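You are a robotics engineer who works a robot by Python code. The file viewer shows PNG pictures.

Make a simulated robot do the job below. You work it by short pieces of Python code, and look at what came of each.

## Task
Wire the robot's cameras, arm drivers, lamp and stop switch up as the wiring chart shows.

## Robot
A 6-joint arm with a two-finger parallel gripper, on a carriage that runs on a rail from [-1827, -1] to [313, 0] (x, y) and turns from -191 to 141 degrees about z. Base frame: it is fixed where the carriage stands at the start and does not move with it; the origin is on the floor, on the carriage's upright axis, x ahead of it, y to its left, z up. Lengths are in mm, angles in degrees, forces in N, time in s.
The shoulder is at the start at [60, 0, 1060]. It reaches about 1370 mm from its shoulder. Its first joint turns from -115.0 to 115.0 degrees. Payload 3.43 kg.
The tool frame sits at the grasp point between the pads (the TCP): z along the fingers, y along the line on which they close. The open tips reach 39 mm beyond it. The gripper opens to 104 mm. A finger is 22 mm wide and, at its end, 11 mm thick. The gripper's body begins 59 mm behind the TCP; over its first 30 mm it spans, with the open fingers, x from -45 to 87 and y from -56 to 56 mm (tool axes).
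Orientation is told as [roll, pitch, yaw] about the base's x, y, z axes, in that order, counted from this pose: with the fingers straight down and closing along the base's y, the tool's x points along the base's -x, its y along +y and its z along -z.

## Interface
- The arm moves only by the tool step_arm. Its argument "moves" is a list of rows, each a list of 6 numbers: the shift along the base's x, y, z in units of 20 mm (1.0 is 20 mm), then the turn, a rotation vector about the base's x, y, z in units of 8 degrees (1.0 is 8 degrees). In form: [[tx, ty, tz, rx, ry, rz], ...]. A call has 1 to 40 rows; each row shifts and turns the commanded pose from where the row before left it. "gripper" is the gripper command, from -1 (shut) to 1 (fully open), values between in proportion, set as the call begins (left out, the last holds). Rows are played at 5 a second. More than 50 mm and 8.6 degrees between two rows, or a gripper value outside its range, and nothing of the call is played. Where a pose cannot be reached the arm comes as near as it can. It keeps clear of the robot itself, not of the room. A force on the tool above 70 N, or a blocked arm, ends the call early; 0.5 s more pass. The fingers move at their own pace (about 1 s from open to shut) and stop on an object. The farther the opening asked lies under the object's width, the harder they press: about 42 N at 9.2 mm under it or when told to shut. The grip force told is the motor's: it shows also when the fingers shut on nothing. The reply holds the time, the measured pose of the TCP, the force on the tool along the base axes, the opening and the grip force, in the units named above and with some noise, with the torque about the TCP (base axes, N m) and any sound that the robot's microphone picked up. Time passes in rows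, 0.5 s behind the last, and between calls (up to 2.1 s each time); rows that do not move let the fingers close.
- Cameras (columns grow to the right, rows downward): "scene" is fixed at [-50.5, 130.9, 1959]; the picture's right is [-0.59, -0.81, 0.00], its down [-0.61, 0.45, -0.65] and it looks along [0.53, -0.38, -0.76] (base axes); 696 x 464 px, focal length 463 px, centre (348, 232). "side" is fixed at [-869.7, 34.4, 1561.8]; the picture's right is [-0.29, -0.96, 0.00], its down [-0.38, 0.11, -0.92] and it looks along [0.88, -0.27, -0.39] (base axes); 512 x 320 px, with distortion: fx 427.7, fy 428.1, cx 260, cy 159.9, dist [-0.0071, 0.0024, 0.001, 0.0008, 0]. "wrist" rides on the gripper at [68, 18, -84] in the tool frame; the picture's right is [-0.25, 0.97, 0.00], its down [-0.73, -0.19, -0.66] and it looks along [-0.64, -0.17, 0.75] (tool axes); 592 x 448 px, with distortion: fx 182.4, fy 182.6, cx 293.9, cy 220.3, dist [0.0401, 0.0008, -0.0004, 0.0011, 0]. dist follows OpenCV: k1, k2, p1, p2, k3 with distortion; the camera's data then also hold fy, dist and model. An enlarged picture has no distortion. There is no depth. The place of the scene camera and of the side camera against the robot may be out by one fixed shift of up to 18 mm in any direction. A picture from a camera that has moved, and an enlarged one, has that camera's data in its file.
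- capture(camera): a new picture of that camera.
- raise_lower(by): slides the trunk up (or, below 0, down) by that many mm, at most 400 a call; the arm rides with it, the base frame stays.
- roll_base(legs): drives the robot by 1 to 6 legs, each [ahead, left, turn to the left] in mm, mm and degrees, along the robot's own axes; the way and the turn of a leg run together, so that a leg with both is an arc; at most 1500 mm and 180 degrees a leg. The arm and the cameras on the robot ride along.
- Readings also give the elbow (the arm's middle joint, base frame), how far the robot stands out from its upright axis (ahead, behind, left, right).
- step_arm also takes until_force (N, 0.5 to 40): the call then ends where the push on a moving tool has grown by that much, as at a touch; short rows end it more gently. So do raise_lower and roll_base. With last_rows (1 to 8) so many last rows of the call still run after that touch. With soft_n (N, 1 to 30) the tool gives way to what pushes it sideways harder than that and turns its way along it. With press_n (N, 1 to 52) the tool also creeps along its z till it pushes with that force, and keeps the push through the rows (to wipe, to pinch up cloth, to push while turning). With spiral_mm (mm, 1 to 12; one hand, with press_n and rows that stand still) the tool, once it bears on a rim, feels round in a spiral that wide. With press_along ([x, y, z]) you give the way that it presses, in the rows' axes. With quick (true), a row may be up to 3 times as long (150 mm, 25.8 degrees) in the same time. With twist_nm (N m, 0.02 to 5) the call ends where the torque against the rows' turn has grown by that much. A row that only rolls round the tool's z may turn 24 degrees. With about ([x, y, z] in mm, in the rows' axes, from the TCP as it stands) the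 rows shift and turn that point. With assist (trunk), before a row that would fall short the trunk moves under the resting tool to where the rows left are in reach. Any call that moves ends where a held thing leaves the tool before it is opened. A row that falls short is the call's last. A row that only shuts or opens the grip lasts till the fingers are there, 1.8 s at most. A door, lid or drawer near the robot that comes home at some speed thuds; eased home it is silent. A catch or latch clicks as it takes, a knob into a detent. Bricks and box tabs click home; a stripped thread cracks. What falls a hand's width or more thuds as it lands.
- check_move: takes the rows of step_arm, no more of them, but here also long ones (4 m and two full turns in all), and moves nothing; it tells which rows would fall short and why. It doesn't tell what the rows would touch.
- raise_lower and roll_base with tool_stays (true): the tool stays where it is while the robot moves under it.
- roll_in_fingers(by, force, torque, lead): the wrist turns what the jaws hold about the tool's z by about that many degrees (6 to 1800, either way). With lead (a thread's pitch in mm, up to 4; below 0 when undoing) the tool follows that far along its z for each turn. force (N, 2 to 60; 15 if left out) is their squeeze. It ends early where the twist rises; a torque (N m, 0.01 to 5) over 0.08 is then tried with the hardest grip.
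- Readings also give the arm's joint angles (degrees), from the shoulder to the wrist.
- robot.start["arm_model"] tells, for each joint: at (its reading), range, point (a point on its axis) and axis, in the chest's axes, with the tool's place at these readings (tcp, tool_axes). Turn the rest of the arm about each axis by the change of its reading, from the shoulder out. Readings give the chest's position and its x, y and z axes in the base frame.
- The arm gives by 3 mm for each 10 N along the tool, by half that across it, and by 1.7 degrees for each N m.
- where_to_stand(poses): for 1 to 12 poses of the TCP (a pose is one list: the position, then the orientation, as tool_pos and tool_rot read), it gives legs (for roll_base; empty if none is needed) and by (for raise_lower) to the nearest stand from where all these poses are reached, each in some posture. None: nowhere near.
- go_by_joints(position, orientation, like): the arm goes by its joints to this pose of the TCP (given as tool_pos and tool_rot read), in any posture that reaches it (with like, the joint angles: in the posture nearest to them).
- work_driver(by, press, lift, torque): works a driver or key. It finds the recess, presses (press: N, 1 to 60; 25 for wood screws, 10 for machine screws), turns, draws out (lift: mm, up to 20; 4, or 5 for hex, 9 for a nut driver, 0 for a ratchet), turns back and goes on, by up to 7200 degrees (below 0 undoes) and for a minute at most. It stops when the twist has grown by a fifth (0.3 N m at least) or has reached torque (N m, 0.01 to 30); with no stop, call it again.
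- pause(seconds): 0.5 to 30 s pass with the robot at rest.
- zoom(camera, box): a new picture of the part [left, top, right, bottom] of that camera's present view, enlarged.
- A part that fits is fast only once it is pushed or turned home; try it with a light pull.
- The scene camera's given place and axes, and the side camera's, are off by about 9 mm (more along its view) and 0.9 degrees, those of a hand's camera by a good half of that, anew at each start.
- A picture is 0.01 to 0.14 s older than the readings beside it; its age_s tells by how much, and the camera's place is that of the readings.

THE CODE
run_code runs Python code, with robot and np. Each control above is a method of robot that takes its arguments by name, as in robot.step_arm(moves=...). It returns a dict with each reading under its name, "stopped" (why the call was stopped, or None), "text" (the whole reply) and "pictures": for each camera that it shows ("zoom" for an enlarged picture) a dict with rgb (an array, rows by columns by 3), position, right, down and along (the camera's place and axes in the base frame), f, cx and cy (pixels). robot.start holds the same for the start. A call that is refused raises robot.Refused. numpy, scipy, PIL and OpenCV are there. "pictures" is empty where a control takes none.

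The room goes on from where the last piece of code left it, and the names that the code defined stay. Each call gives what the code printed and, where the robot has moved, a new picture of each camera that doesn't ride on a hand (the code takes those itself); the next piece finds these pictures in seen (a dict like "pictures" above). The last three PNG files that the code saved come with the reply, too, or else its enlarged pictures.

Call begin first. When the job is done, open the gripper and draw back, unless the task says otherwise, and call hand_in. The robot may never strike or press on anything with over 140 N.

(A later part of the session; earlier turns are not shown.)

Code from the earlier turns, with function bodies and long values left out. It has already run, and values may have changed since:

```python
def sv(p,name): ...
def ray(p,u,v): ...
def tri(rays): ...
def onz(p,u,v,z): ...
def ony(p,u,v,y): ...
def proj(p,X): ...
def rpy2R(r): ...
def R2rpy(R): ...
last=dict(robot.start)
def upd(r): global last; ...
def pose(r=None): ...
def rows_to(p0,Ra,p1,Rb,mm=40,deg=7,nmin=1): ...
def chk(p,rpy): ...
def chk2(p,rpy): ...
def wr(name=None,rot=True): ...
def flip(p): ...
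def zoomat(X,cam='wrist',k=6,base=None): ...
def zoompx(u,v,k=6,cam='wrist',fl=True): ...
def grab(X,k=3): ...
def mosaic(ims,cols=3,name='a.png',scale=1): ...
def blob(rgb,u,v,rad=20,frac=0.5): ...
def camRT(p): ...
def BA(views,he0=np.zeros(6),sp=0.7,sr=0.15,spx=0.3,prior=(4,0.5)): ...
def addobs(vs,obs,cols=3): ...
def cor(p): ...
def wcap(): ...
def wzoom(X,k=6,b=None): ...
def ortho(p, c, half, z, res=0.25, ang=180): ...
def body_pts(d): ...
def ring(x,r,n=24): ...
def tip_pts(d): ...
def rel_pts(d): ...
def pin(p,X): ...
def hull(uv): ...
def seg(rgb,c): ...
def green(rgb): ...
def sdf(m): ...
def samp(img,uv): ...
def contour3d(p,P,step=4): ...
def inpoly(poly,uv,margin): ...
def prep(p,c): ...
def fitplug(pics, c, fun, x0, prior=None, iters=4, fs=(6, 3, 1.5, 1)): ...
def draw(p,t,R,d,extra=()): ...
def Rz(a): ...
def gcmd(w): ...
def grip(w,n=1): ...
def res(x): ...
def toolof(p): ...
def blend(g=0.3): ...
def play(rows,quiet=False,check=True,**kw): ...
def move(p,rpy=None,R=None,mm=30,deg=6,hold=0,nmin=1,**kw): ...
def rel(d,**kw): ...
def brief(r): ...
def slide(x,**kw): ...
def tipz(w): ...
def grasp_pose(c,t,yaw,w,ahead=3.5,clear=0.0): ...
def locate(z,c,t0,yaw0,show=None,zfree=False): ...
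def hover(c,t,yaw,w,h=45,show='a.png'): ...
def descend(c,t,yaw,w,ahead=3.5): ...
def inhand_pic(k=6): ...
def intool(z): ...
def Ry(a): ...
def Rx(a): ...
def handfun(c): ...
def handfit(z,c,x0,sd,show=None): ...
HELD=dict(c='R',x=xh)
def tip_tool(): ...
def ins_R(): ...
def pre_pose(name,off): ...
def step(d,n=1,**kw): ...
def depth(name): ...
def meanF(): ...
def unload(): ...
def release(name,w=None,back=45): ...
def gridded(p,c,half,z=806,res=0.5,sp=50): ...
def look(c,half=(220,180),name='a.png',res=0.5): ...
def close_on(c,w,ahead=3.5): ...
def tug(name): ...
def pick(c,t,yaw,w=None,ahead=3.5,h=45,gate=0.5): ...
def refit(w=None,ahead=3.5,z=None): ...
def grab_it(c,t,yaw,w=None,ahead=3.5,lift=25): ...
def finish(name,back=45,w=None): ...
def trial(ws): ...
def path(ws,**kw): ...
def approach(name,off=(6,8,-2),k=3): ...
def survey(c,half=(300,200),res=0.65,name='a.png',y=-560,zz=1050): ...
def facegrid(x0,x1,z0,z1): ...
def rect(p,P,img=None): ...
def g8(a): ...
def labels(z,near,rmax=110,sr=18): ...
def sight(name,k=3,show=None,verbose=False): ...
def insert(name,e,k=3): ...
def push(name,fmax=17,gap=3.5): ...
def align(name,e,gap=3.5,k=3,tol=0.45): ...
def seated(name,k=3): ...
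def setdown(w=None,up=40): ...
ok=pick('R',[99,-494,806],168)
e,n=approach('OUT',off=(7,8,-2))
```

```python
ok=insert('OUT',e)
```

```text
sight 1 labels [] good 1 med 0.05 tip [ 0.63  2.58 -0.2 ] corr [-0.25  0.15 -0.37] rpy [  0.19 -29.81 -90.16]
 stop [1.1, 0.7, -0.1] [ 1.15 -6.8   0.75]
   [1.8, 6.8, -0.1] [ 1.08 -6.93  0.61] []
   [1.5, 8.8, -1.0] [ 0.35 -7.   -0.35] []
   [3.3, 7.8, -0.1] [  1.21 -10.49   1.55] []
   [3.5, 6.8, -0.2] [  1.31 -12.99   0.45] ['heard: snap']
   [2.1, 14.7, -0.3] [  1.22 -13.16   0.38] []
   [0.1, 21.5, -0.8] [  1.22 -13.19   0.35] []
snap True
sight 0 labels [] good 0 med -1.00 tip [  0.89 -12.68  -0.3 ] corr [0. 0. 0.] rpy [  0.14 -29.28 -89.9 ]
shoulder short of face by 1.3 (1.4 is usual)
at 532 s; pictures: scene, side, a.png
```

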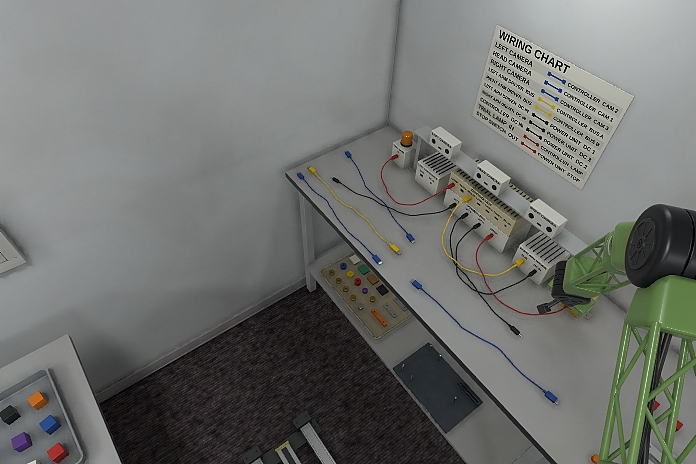

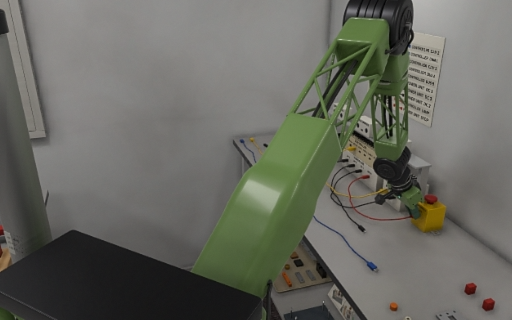

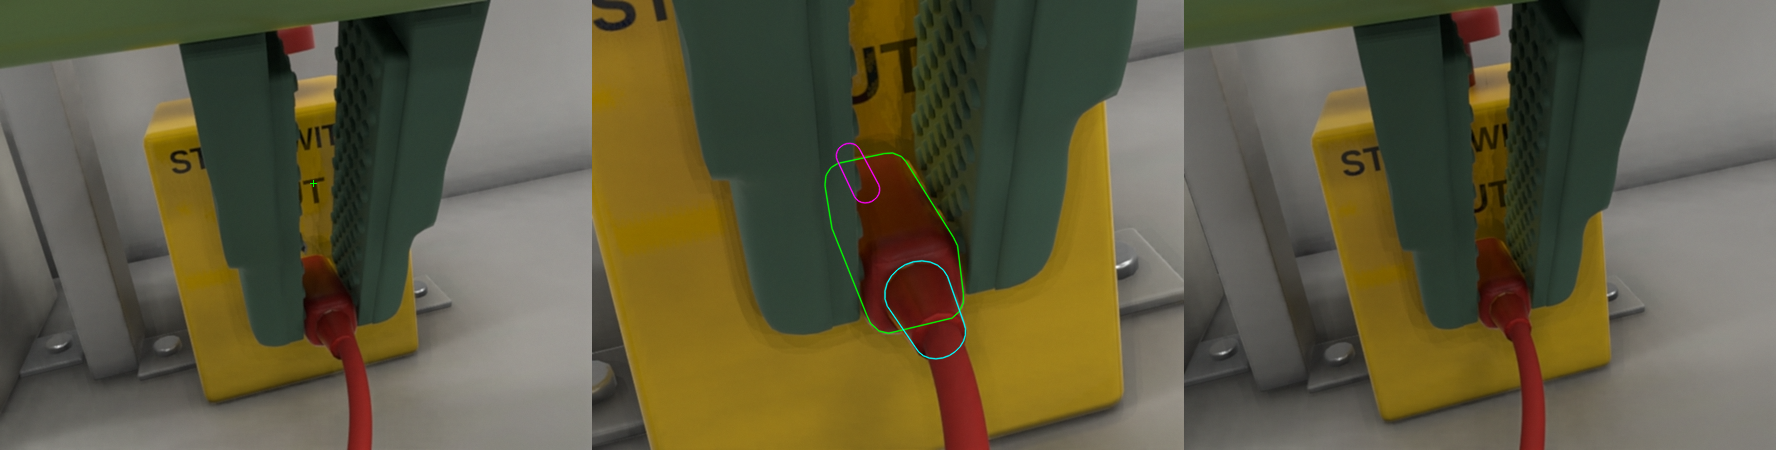

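```python
if finish('OUT'):
    rel([0,60,60],quiet=True)
    move([310,-610,990],[0,10,-90],gripper=1)
    b=wcap();z=wzoom([330,-660,805],2.0,b);o=gridded(z,(330,-660),(150,100),z=803,res=0.3,sp=20);sv(o,'b.png')
    z=zoomat([350,-680,820],'scene',4.5);sv(z,'c.png')
```

```text
pull -4.9 N, moved 0.0
reseat [ 2.36  2.67 -0.06] [  1.05 -13.2    0.45]
F [ 1.    0.38 -0.12]
t=545 pos=[107.3, -762.3, 904.7] rot=[0.1, -30.0, -90.1] F=[0.2, 0.1, -0.5] T=[-0.02, 0.03, 0.0] w=18.8 g=0.0
t=548 pos=[309.3, -610.5, 990.2] rot=[-0.1, 9.9, -90.0] F=[0.5, 0.3, 0.5] T=[0.0, -0.01, 0.0] w=104.0 g=0.0
at 548 s; pictures: scene, side, f.png, b.png, c.png
```

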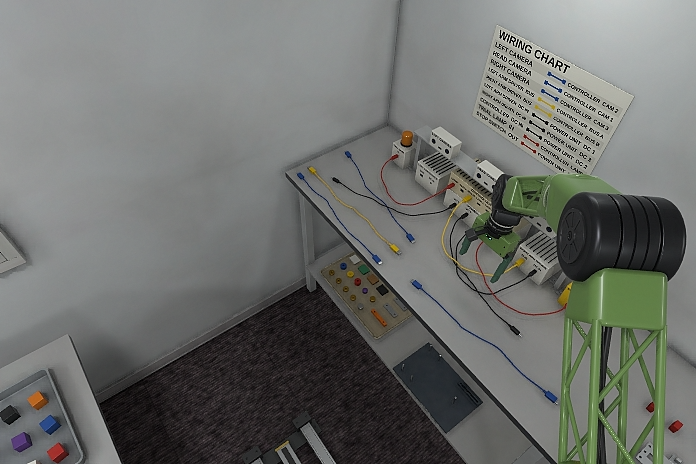

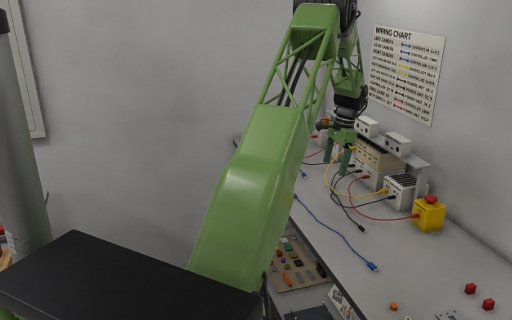

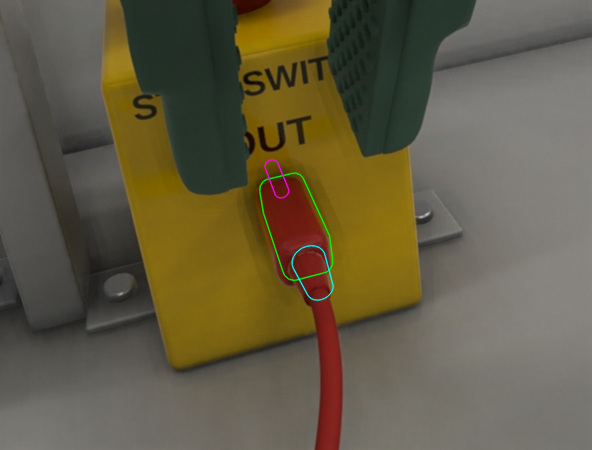

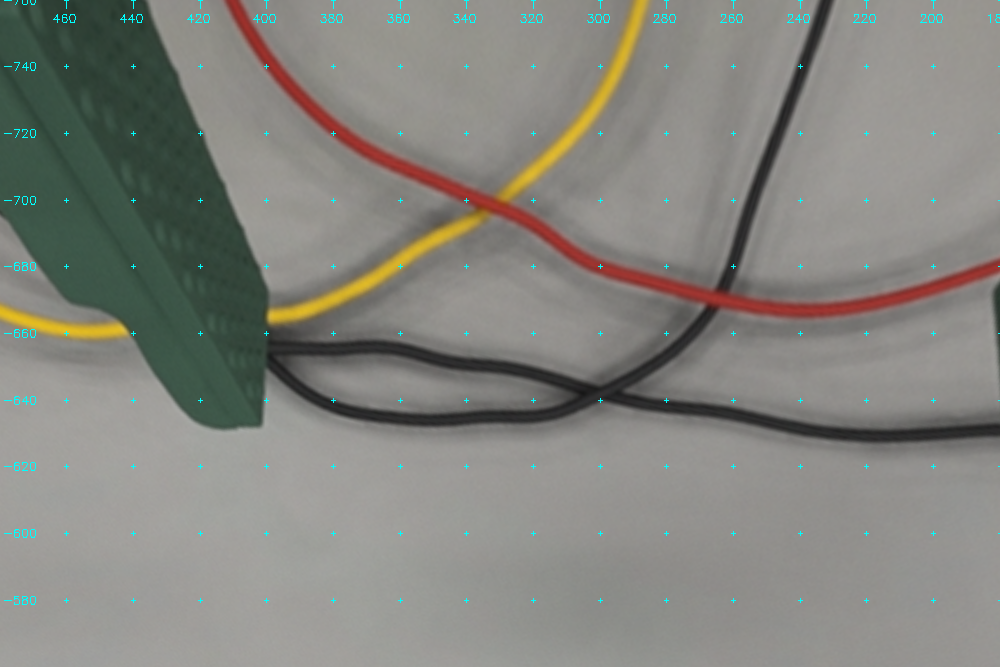

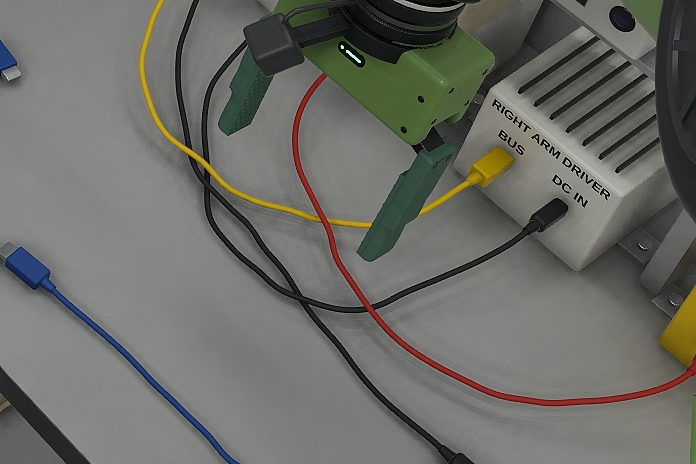

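```python
slide(-330)
path([([190,-620,970],[0,-10,-140]),([175,-630,920],[0,-30,-179])],gripper=gcmd(19))
ok=pick('K',[136,-630,806],181,gate=0.45);print(last['joint angles'])
if ok:
    path([([230,-605,885],[0,-30,-175]),([310,-600,925],[0,-30,-150])],mm=12)
    path([([375,-660,945],[0,-30,-110]),([388,-715,940],[0,-30,-90])],mm=12)
    sv(zoomat([400,-680,850],'scene',4.5),'b.png');sv(zoomat([400,-680,850],'side',4.5),'c.png')
```

```text
t=550 pos=[402.5, -608.7, 990.1] rot=[0.0, 9.9, -90.0] F=[-0.1, 0.5, -0.5] T=[-0.01, 0.0, -0.01] w=104.0 g=0.2
[-329.5, -0.3, -45.5] [-329.8, -0.2, 1062.3]
t=553 pos=[174.4, -630.2, 920.2] rot=[0.0, -29.8, -178.9] F=[-0.3, 0.9, 0.6] T=[-0.01, -0.04, 0.02] w=19.2 g=0.0
joints [0.5, 48.7, 0.0, 101.8, -26.7, 54.0, 153.5]
t=554 pos=[159.5, -628.9, 872.6] rot=[0.0, -29.8, -178.7] F=[-0.7, -0.5, 0.4] T=[-0.01, 0.02, 0.01] w=19.2 g=0.1
plug K [ 137.03 -630.77  181.19] med 1.10 inl 0.63
t=558 pos=[160.4, -630.1, 826.2] rot=[0.0, -29.8, -178.7] F=[1.0, -1.3, 0.4] T=[0.03, 0.0, 0.01] w=19.6 g=0.0 | stopped in row 12: the force on the tool changed by as much as was asked; the commanded pose now lies on the r
low corner z 800.4
t=559 pos=[160.0, -630.6, 826.2] rot=[0.0, -29.8, -178.7] F=[0.7, 0.6, -0.6] T=[0.0, -0.01, -0.03] w=11.9 g=42.3 | mean force: [0.0, -0.11, 0.06]
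t=560 pos=[161.1, -631.8, 850.5] rot=[-0.1, -29.8, -178.7] F=[0.3, 0.6, -0.4] T=[-0.01, 0.0, 0.02] w=11.9 g=41.6
in hand [ 24.62   0.04 -20.36   0.12   0.     0.02] med 1.19 inl 0.61
[1.2, 53.1, 0.0, 103.3, -29.4, 48.6, 156.6]
t=563 pos=[309.7, -600.2, 926.3] rot=[0.0, -30.3, -150.6] F=[-0.5, -0.7, -0.5] T=[0.03, 0.03, 0.0] w=11.9 g=41.9
joints [-9.3, 50.3, 0.0, 95.9, -35.2, 53.0, 140.6]
t=566 pos=[386.7, -715.3, 941.7] rot=[0.0, -30.2, -90.2] F=[-0.1, 0.0, 0.8] T=[0.02, -0.01, -0.01] w=11.9 g=41.9
joints [-5.5, 50.8, 0.0, 91.8, -55.2, 28.1, 97.8]
at 566 s; pictures: scene, side, h.png, b.png, c.png
```

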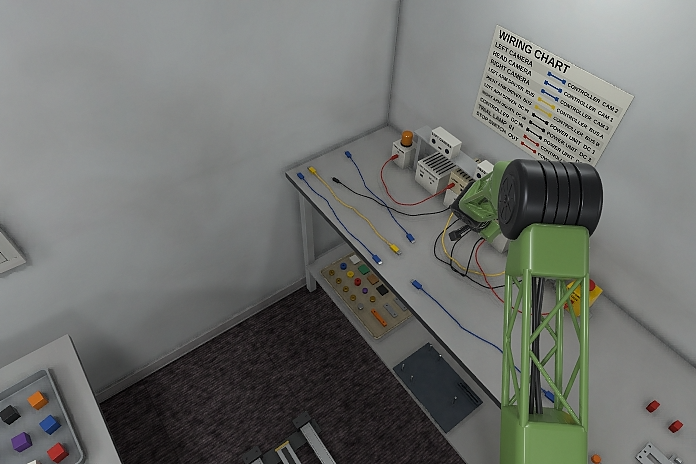

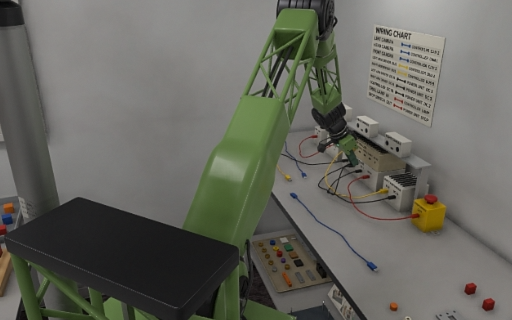

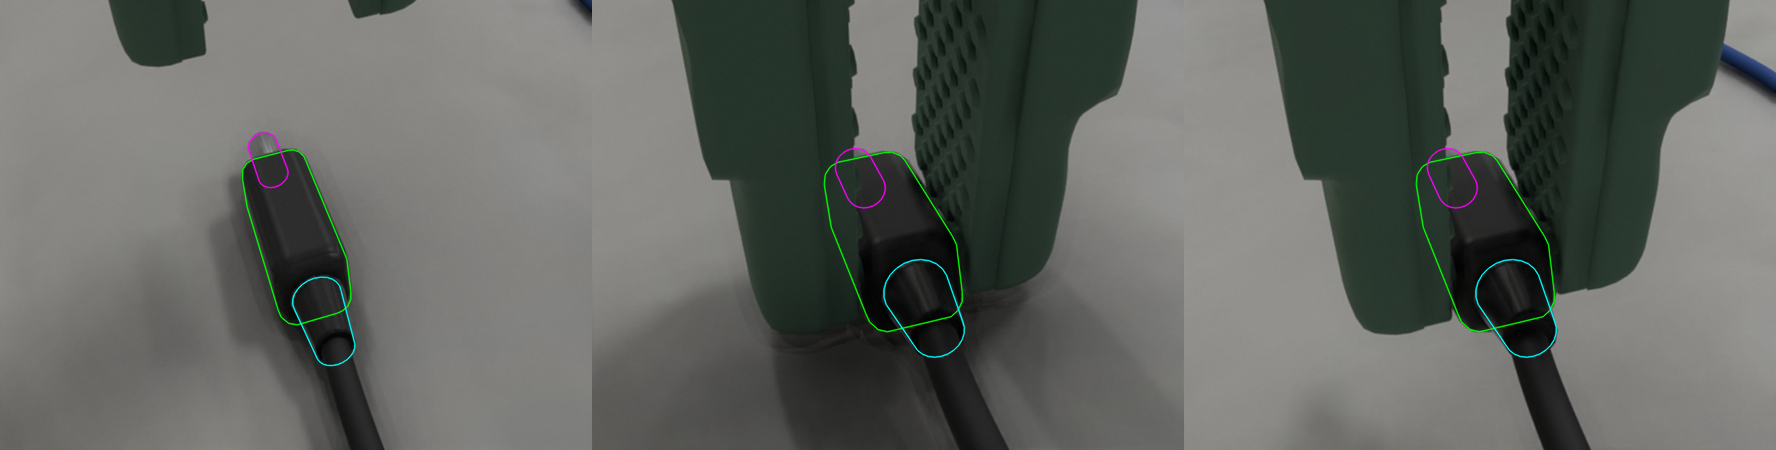

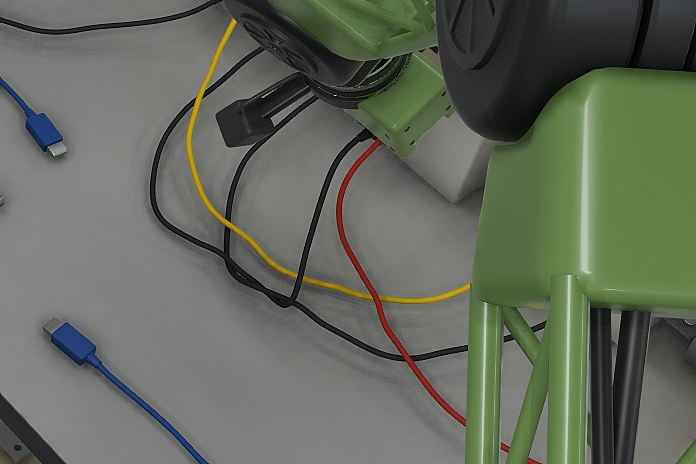

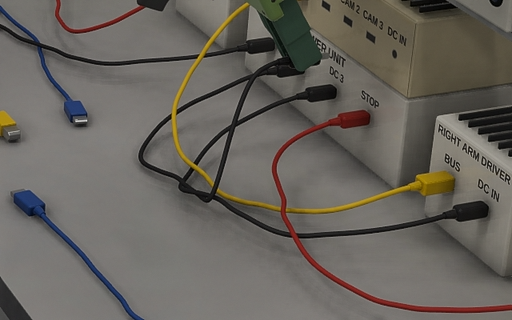

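```python
e,n=approach('CDC')
if n>=3:
    ok=insert('CDC',e)
    if ok and HELD['seat'][1]+9.5<2.6 and finish('CDC'):
        rel([0,60,50],quiet=True)
        b=survey((520,-620),half=(280,190),res=0.6,name='b.png',y=-540)
```

```text
t=567 pos=[387.4, -767.7, 932.9] rot=[0.0, -30.2, -90.3] F=[-0.6, -0.3, -0.2] T=[0.04, 0.01, 0.01] w=11.9 g=41.8
in hand [ 24.62   0.01 -20.34   0.07   0.     0.  ] med 0.41 inl 0.79
sight 10 labels ['CAM2', 'CAM3'] good 12 med 0.17 tip [ 5.12  7.42 -2.43] corr [-0.92 -0.68  0.28] rpy [ -0.01 -30.23 -90.34]
sight 13 labels ['CAM2', 'CAM3'] good 14 med 0.14 tip [0.29 3.4  1.33] corr [-1.06  0.09 -0.74] rpy [  0.02 -30.19 -90.23]
sight 13 labels ['CAM2', 'CAM3'] good 14 med 0.14 tip [0.2  3.45 1.33] corr [-1.29  0.15 -0.46] rpy [  0.01 -30.2  -90.24]
sight 12 labels ['CAM2', 'CAM3'] good 13 med 0.10 tip [0.21 3.5  0.12] corr [-0.28  0.22 -0.3 ] rpy [  0.04 -30.22 -90.23]
sight 13 labels ['CAM2', 'CAM3'] good 14 med 0.14 tip [0.2  3.46 0.86] corr [-0.89  0.34 -0.61] rpy [ -0.   -30.19 -90.24]
 stop [0.8, 0.5, -0.2] [ 1.61 -3.42  0.57]
   [-0.1, 5.1, -1.0] [ 1.59 -3.45  0.55] []
   [-0.3, 9.3, -0.3] [ 0.61 -2.94  1.27] []
   [-0.4, 7.8, -0.6] [ 1.63 -6.82  1.07] []
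   [-0.4, 9.6, -0.1] [ 0.73 -8.22  0.37] ['heard: snap']
   [-1.3, 16.9, -1.3] [ 0.67 -8.29  0.31] []
   [-2.1, 20.5, -0.9] [ 0.89 -8.31  0.29] []
snap True
sight 9 labels ['CAM3'] good 10 med 0.21 tip [ 0.21 -8.    0.53] corr [-0.36  0.43 -0.76] rpy [ -0.14 -29.58 -90.25]
shoulder short of face by 1.5 (1.4 is usual)
pull -1.9 N, moved 0.0
reseat [-1.06  5.29 -3.08] [ 0.91 -8.22  0.37]
F [0.09 0.5  0.27]
t=591 pos=[383.4, -762.9, 974.2] rot=[0.1, -30.3, -90.3] F=[-0.2, 0.3, -0.4] T=[0.01, 0.02, 0.01] w=18.8 g=0.1
at 594 s; pictures: scene, side, a.png, f.png, b.png
```

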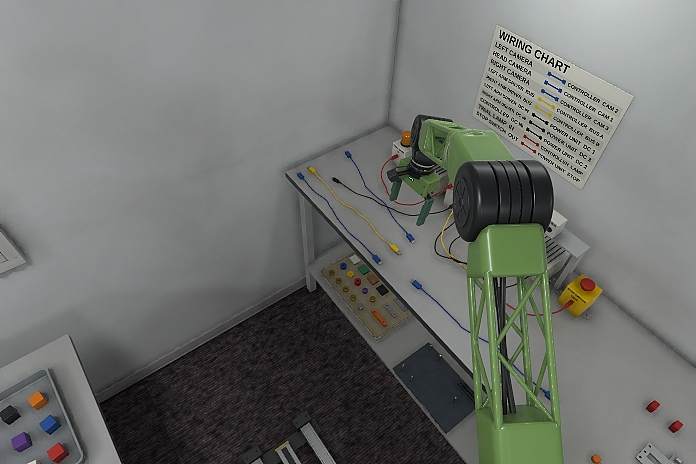

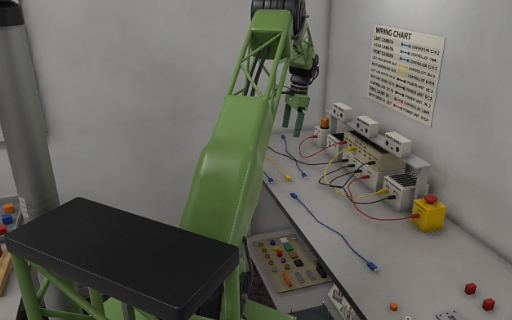

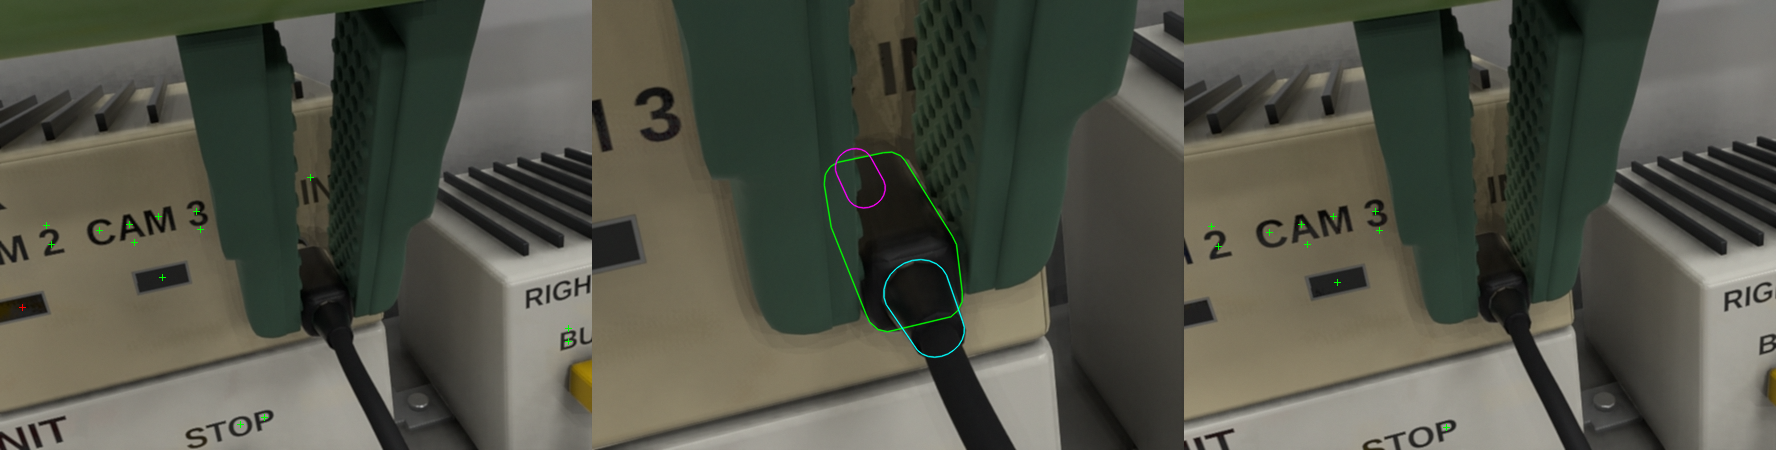

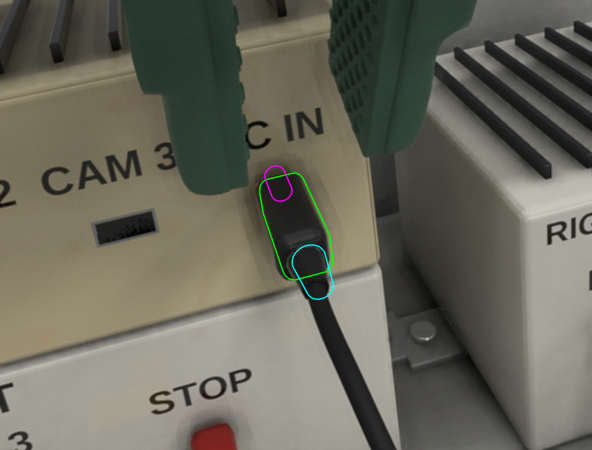

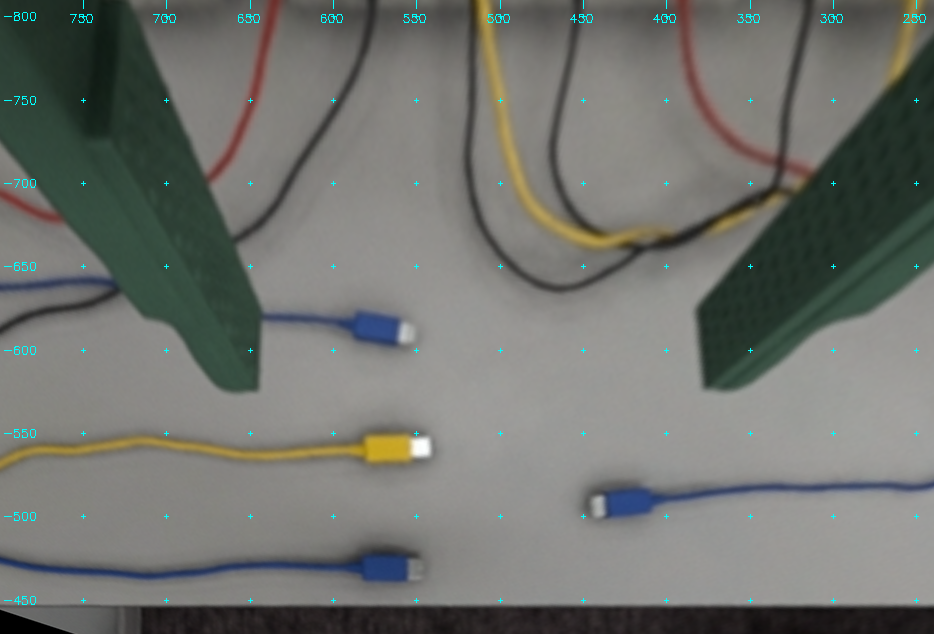

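```python
slide(-60)
path([([640,-600,980],[0,-10,-150]),([605,-615,920],[0,-30,171])],gripper=gcmd(22))
ok=pick('B',[561,-610.5,806],170,w=22,ahead=4);print(last['joint angles'])
```

```text
t=596 pos=[811.9, -538.4, 1049.8] rot=[0.1, 10.1, -89.8] F=[0.3, -0.4, 0.2] T=[0.0, 0.01, 0.01] w=103.8 g=0.1
[-58.2, 1.3, -45.2] [-59.0, -0.4, 1062.2]
t=601 pos=[605.0, -614.1, 920.1] rot=[-0.1, -30.0, 171.1] F=[0.7, 0.5, 0.6] T=[0.02, -0.01, -0.05] w=21.4 g=0.0
joints [-6.3, 55.2, 0.0, 82.9, -15.5, 69.1, 159.0]
t=602 pos=[584.3, -615.5, 872.4] rot=[-0.1, -30.0, 170.1] F=[0.5, -1.5, 0.4] T=[0.0, -0.01, 0.0] w=21.4 g=0.1
plug B [ 565.35 -612.28  170.06] med 1.12 inl 0.69
t=606 pos=[589.3, -617.0, 827.8] rot=[-0.2, -29.9, 170.1] F=[-0.1, 1.3, 0.2] T=[-0.05, 0.02, 0.0] w=21.4 g=0.0 | stopped in row 13: the force on the tool changed by as much as was asked; the commanded pose now lies on the r
low corner z 801.5
t=607 pos=[588.9, -617.5, 827.8] rot=[-0.2, -29.9, 170.1] F=[-1.0, -0.4, 0.0] T=[0.0, 0.02, -0.01] w=16.4 g=41.7 | mean force: [-0.36, -0.12, -0.03]
t=608 pos=[588.8, -616.0, 851.4] rot=[-0.2, -29.9, 170.1] F=[-0.2, -1.1, -0.8] T=[0.0, -0.02, 0.0] w=16.4 g=41.9
in hand [ 27.15   0.06 -21.78   0.07   0.01  -0.07] med 1.10 inl 0.75
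[-5.5, 58.8, 0.0, 84.7, -16.0, 64.0, 160.7]
at 607 s; pictures: scene, side, h.png
```

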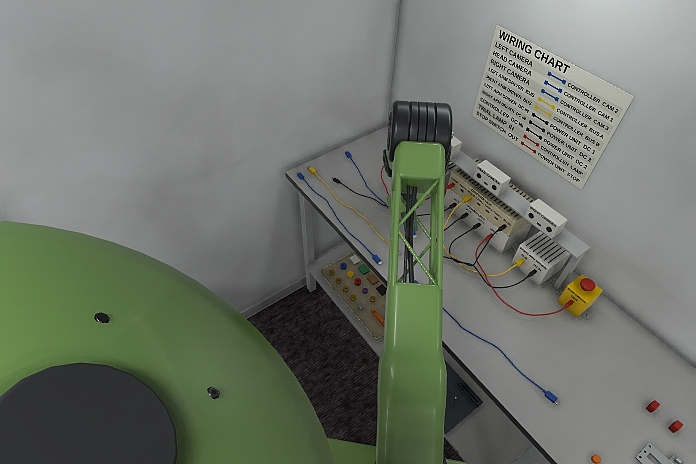

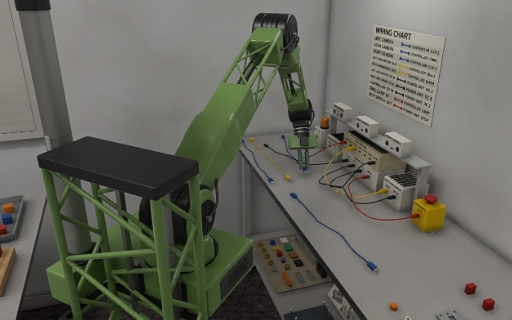

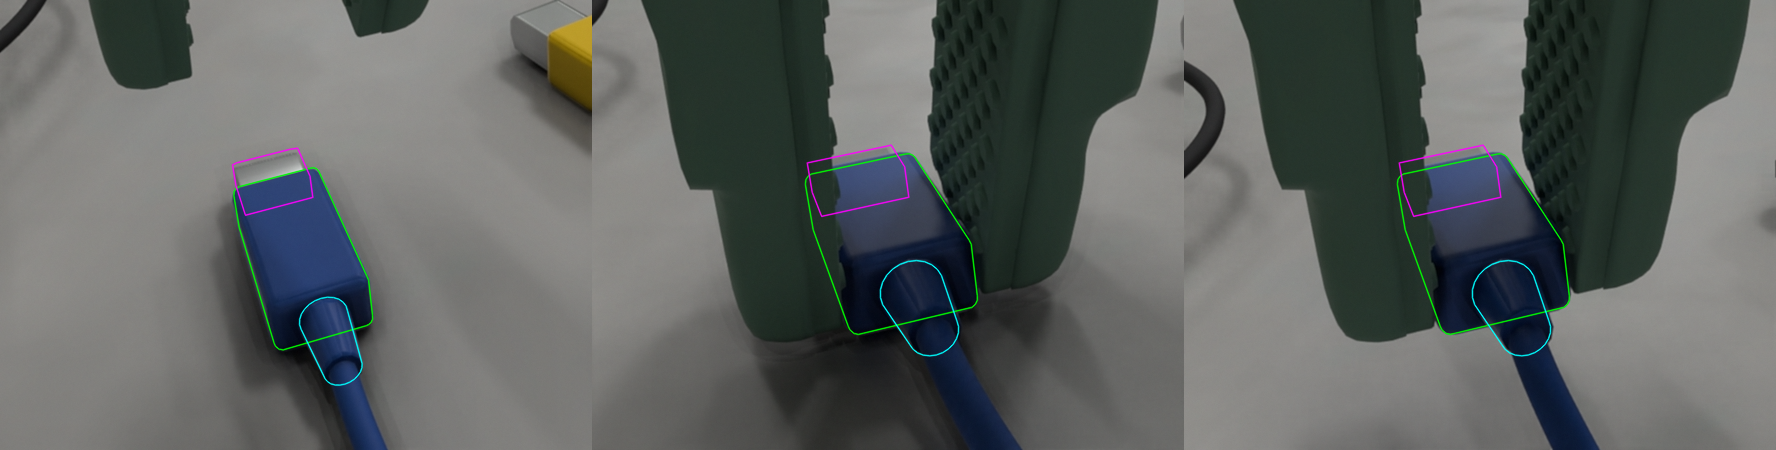

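```python
path([([480,-585,852],[0,-30,176]),([340,-590,852],[0,-30,180])],mm=12)
slide(-130)
sv(zoomat([720,-630,810],'side',4),'b.png');sv(zoomat([720,-630,810],'scene',3.5),'c.png')
```

```text
t=612 pos=[339.4, -589.6, 853.3] rot=[-0.1, -29.9, -179.9] F=[0.8, 0.1, 0.0] T=[0.02, -0.02, 0.03] w=16.0 g=42.4
joints [4.5, 49.8, 0.0, 115.8, -35.9, 40.5, 163.0]
t=614 pos=[270.1, -588.6, 850.9] rot=[-0.1, -30.0, -179.9] F=[1.0, 0.5, -0.8] T=[0.02, 0.05, 0.03] w=16.0 g=41.5
[-127.6, 2.0, -45.1] [-128.3, 0.5, 1063.2]
at 613 s; pictures: scene, side, b.png, c.png
```

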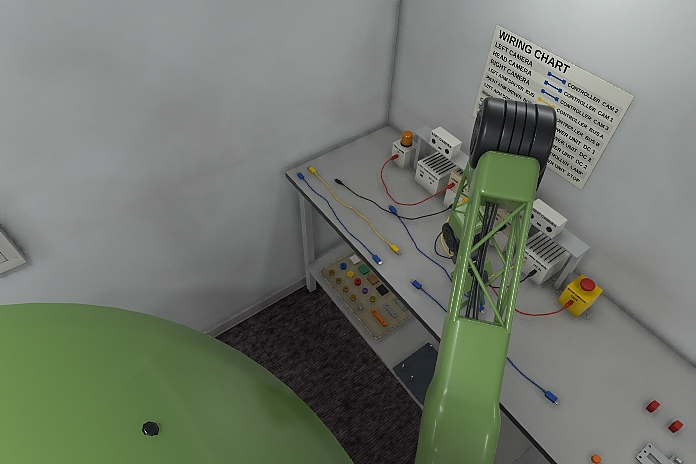

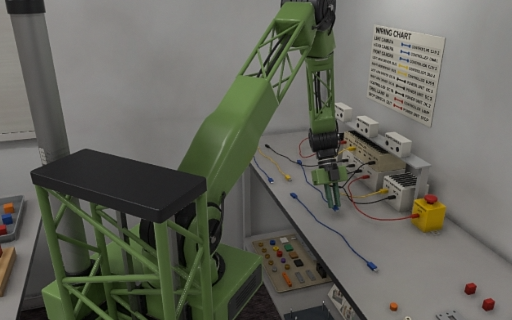

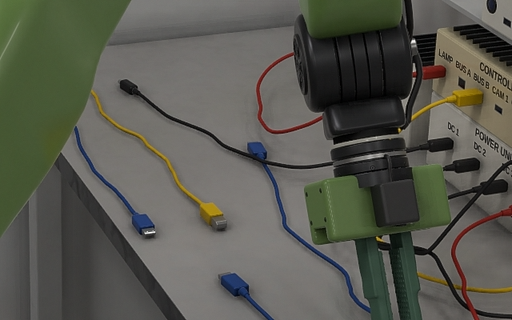

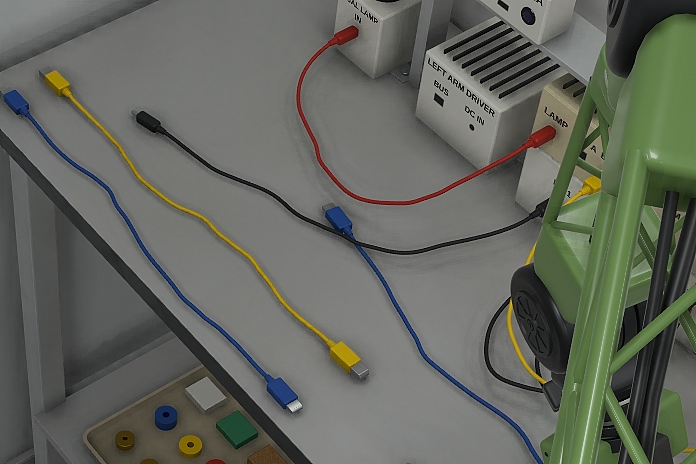

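```python
slide(-200,until_force=4)
a=zoomat([680,-630,810],'scene',4)
slide(-270,until_force=4)
b_=zoomat([680,-630,810],'scene',4)
mosaic([a['rgb'],b_['rgb']],cols=2,name='c.png')
```

```text
t=616 pos=[198.6, -588.5, 851.0] rot=[-0.1, -30.0, -179.8] F=[1.0, 0.7, -0.3] T=[0.02, 0.0, -0.02] w=16.0 g=41.9
[-200.7, 3.6, -45.3] [-199.5, 0.1, 1062.0]
t=618 pos=[129.0, -588.4, 851.0] rot=[-0.1, -30.0, -179.8] F=[0.3, -0.1, -0.2] T=[-0.03, 0.0, -0.01] w=16.0 g=41.5
[-269.4, 1.3, -45.3] [-269.1, -0.4, 1062.8]
at 618 s; pictures: scene, side, c.png
```

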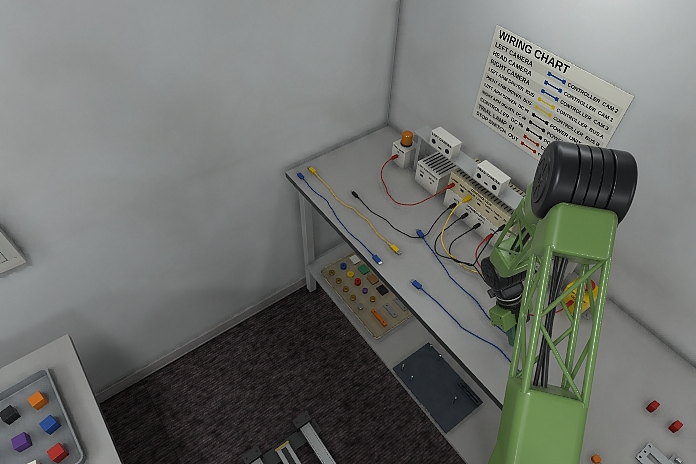

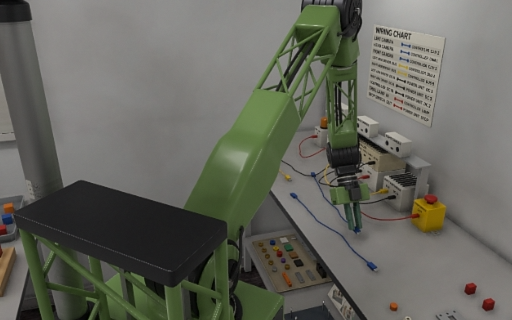

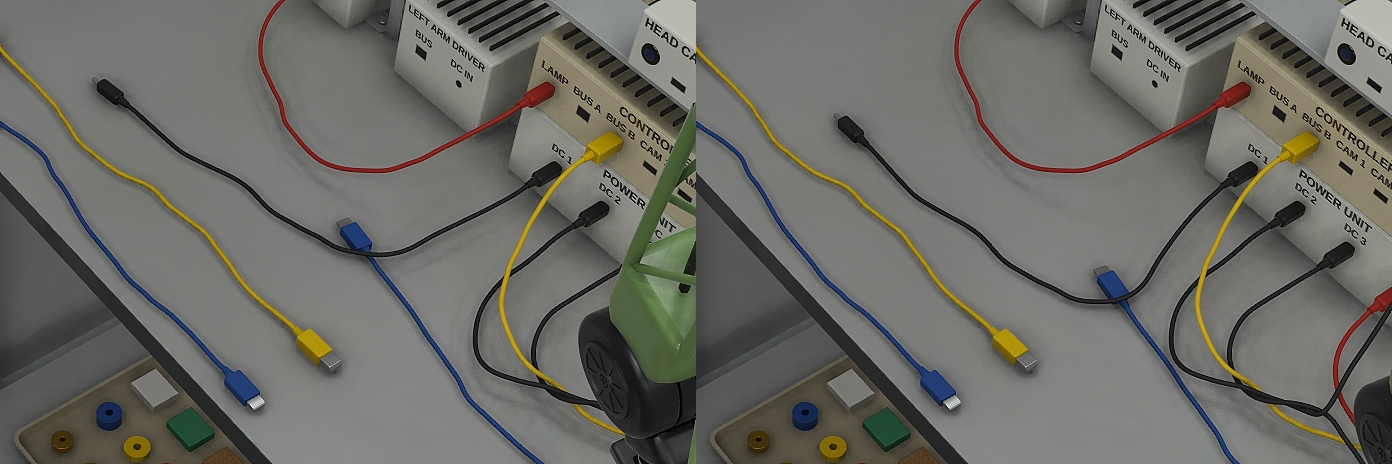

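```python
path([([129,-580,851],[0,-30,180])],mm=12)
slide(-315,until_force=3)
a=zoomat([620,-630,810],'scene',4)
slide(-365,until_force=3)
b_=zoomat([620,-630,810],'scene',4)
mosaic([a['rgb'],b_['rgb']],cols=2,name='c.png')
```

```text
t=618 pos=[129.6, -581.3, 850.3] rot=[-0.1, -30.0, -179.9] F=[-0.2, 0.0, -0.2] T=[0.02, -0.03, -0.03] w=16.0 g=42.4
joints [4.0, 49.8, 0.0, 116.6, -36.0, 40.1, 163.8]
t=620 pos=[83.6, -581.4, 851.0] rot=[-0.1, -30.0, -179.9] F=[-0.1, 0.3, -0.1] T=[0.0, 0.01, 0.0] w=16.0 g=42.2
[-317.0, 3.0, -45.5] [-315.0, -1.0, 1062.2]
t=622 pos=[32.9, -581.1, 850.7] rot=[-0.1, -30.0, -179.9] F=[-0.7, -0.4, 0.1] T=[0.02, 0.0, -0.01] w=16.0 g=42.3
[-367.2, -4.3, -45.4] [-364.9, -1.8, 1062.8]
at 622 s; pictures: scene, side, c.png
```

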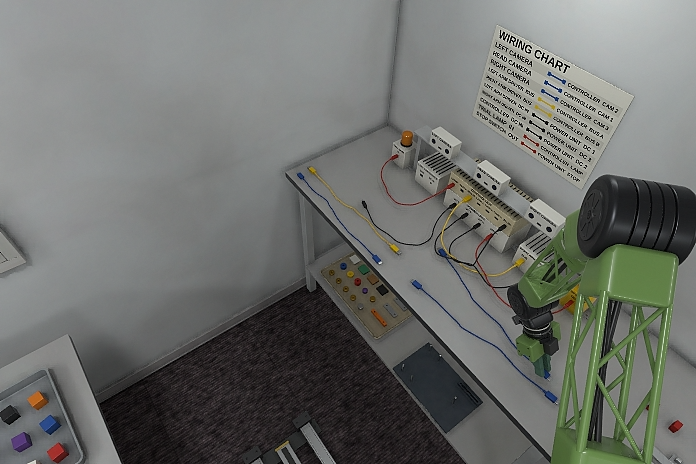

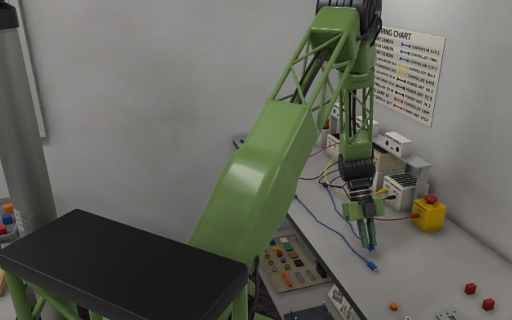

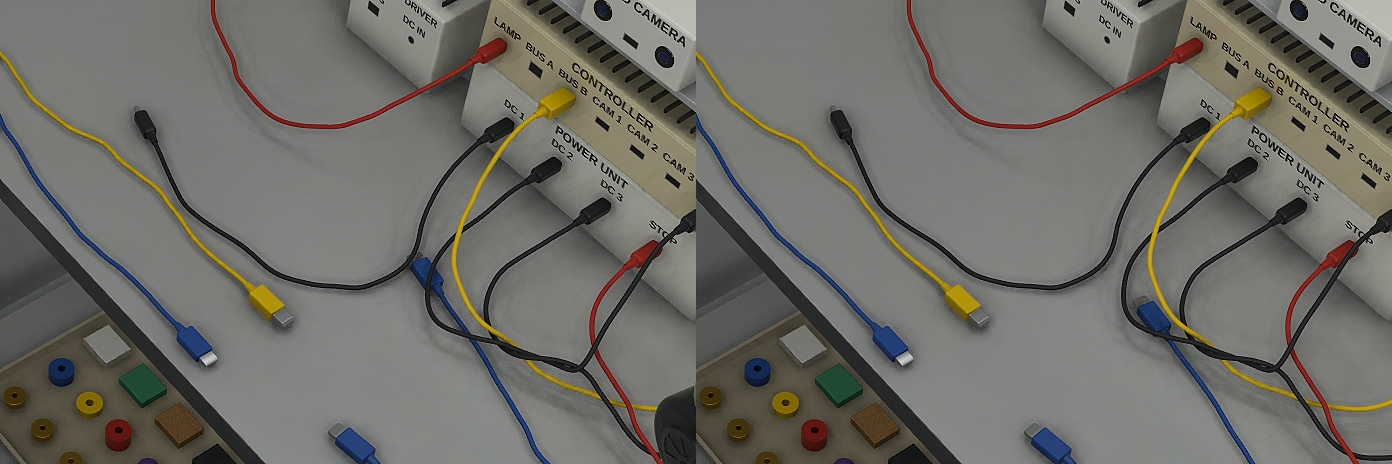

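```python
slide(-420,until_force=3)
a=zoomat([420,-630,810],'scene',4)
slide(-475,until_force=3)
b_=zoomat([420,-630,810],'scene',4)
mosaic([a['rgb'],b_['rgb']],cols=2,name='c.png')
```

```text
t=624 pos=[-21.6, -579.0, 851.4] rot=[-0.1, -30.0, -179.9] F=[-0.9, 0.1, -0.2] T=[-0.04, 0.0, -0.01] w=16.0 g=41.9
[-420.6, -0.9, -45.2] [-420.3, 0.4, 1062.6]
t=625 pos=[-77.3, -581.8, 850.8] rot=[-0.1, -30.0, -179.9] F=[0.6, -0.2, 0.7] T=[0.02, 0.03, 0.0] w=16.0 g=41.4
[-476.1, -3.6, -45.4] [-474.8, -0.7, 1062.2]
at 625 s; pictures: scene, side, c.png
```

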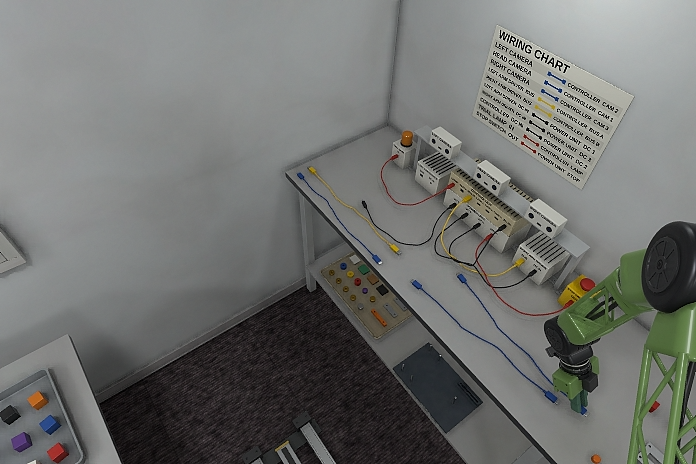

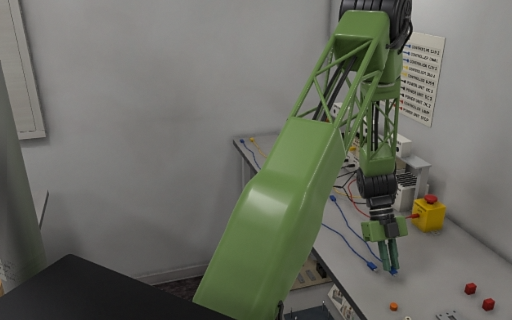

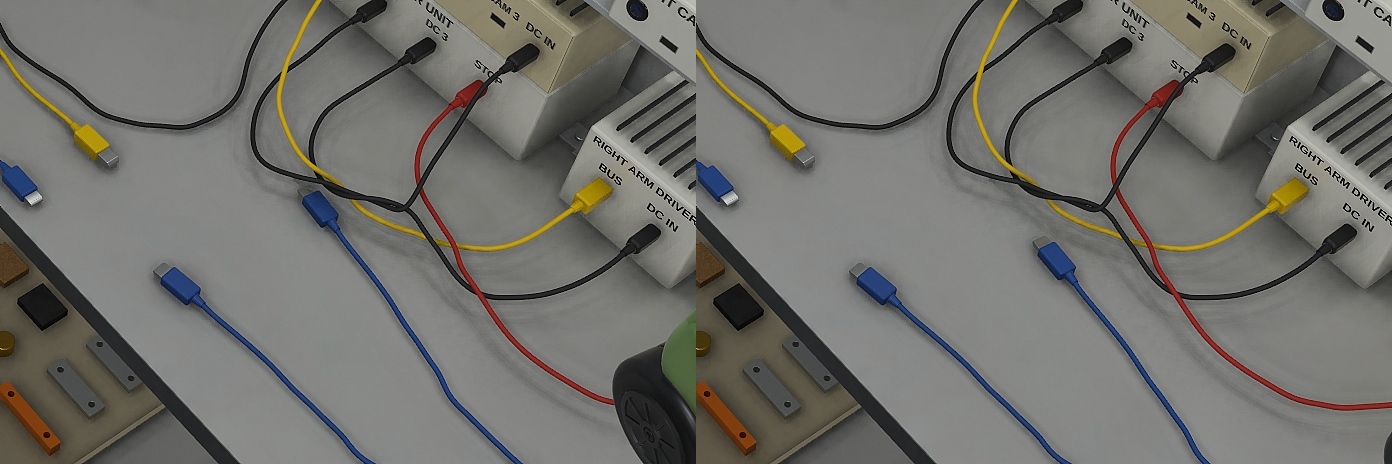

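```python
path([([-72,-615,848],[0,-30,-175])],mm=12)
T=setdown(22,up=60);print(T);B2R=T
move([60,-600,1020],[0,-10,-130]);move([230,-560,1050],[0,10,-90],gripper=1)
slide(0)
b=survey((720,-620),half=(330,190),res=0.65,name='b.png',y=-530)
```

```text
t=626 pos=[-70.5, -612.9, 849.2] rot=[0.0, -30.4, -175.0] F=[-0.1, 0.2, -0.5] T=[0.01, -0.03, -0.04] w=16.0 g=41.8
joints [4.8, 50.6, 0.0, 113.7, -39.2, 41.1, 160.5]
t=630 pos=[-70.6, -613.4, 826.7] rot=[-0.1, -29.9, -174.9] F=[-0.6, -0.2, 0.8] T=[0.02, 0.05, -0.01] w=16.0 g=41.9 | stopped in row 8: the force on the tool changed by as much as was asked; the commanded pose now lies on the ro
[ -98.1  -615.76  805.84]
t=635 pos=[60.7, -599.9, 1019.9] rot=[0.2, -10.2, -130.0] F=[0.0, 0.2, 0.3] T=[-0.04, 0.01, -0.01] w=21.6 g=0.0
t=637 pos=[228.5, -561.5, 1050.7] rot=[0.1, 10.0, -90.1] F=[0.2, -0.2, 0.6] T=[0.04, -0.01, -0.01] w=104.1 g=0.1
t=640 pos=[701.6, -562.2, 1049.8] rot=[0.0, 9.8, -90.2] F=[-0.2, 0.2, 0.4] T=[-0.01, 0.01, 0.0] w=104.1 g=0.1
[-5.1, -0.9, -45.2] [-0.0, -0.8, 1062.4]
at 641 s; pictures: scene, side, b.png
```

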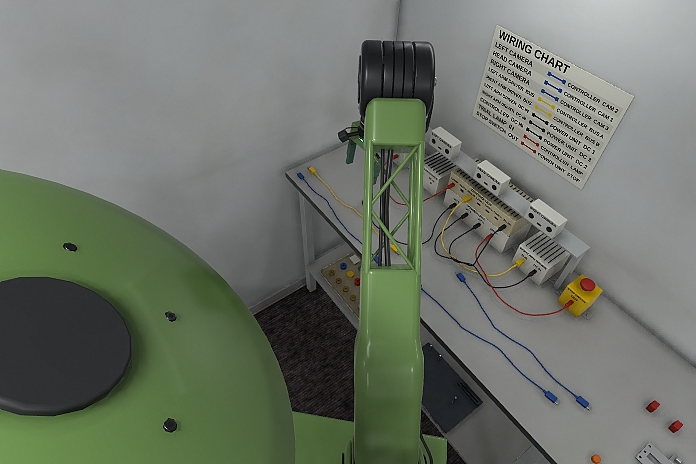

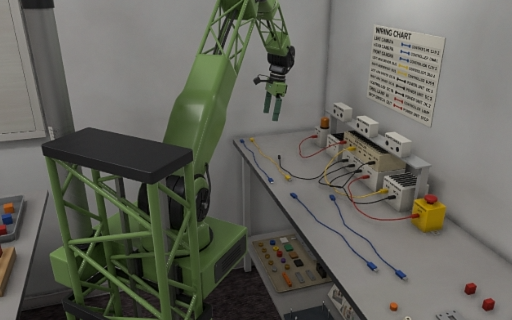

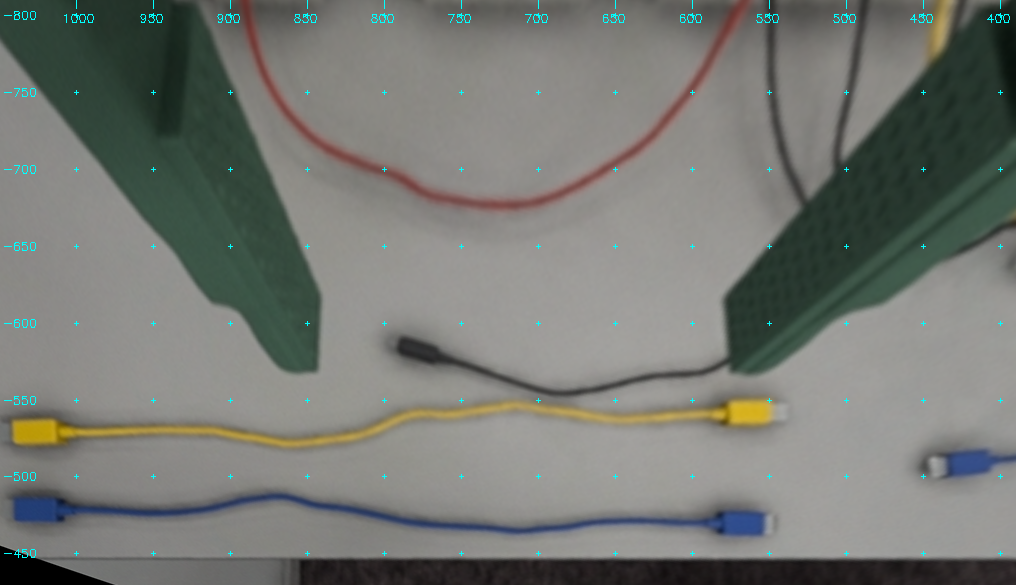

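```python
path([([730,-560,990],[0,-5,-25]),([745,-572,920],[0,-15,-10]),([750,-575,900],[0,-30,-10])],gripper=gcmd(19))
ok=pick('K',[790,-586,806],-17,gate=0.45,ahead=4);print(last['joint angles'])
```

```text
t=646 pos=[750.6, -575.1, 900.1] rot=[0.2, -29.7, -10.2] F=[-0.7, -0.2, 0.3] T=[0.02, 0.0, -0.01] w=19.2 g=0.0
joints [-5.0, 49.0, 0.0, 105.1, 90.7, 14.6, -117.7]
t=647 pos=[767.7, -579.8, 870.6] rot=[-0.1, -29.8, -16.9] F=[-1.1, 0.2, -0.3] T=[0.04, -0.02, -0.01] w=19.2 g=0.0
plug K [ 789.39 -583.92  -15.38] med 1.78 inl 0.54
t=651 pos=[763.8, -576.7, 827.1] rot=[0.0, -29.8, -15.4] F=[-0.8, -0.4, -0.1] T=[-0.02, 0.0, -0.01] w=19.2 g=0.0 | stopped in row 13: the force on the tool changed by as much as was asked; the commanded pose now lies on the r
low corner z 801.3
t=652 pos=[764.2, -577.2, 826.3] rot=[0.0, -29.6, -15.4] F=[-0.3, 0.1, 0.8] T=[0.01, 0.04, 0.0] w=12.1 g=42.3 | mean force: [-0.09, 0.4, -0.09]
t=653 pos=[764.5, -577.1, 851.1] rot=[-0.1, -29.6, -15.4] F=[-0.2, -0.5, 0.4] T=[0.0, 0.01, 0.0] w=12.1 g=42.2
in hand [ 29.21   0.01 -20.17   0.     0.    -0.  ] med 0.62 inl 0.90
[-6.2, 52.8, 0.0, 104.3, 112.0, 12.4, -133.4]
at 653 s; pictures: scene, side, h.png
```

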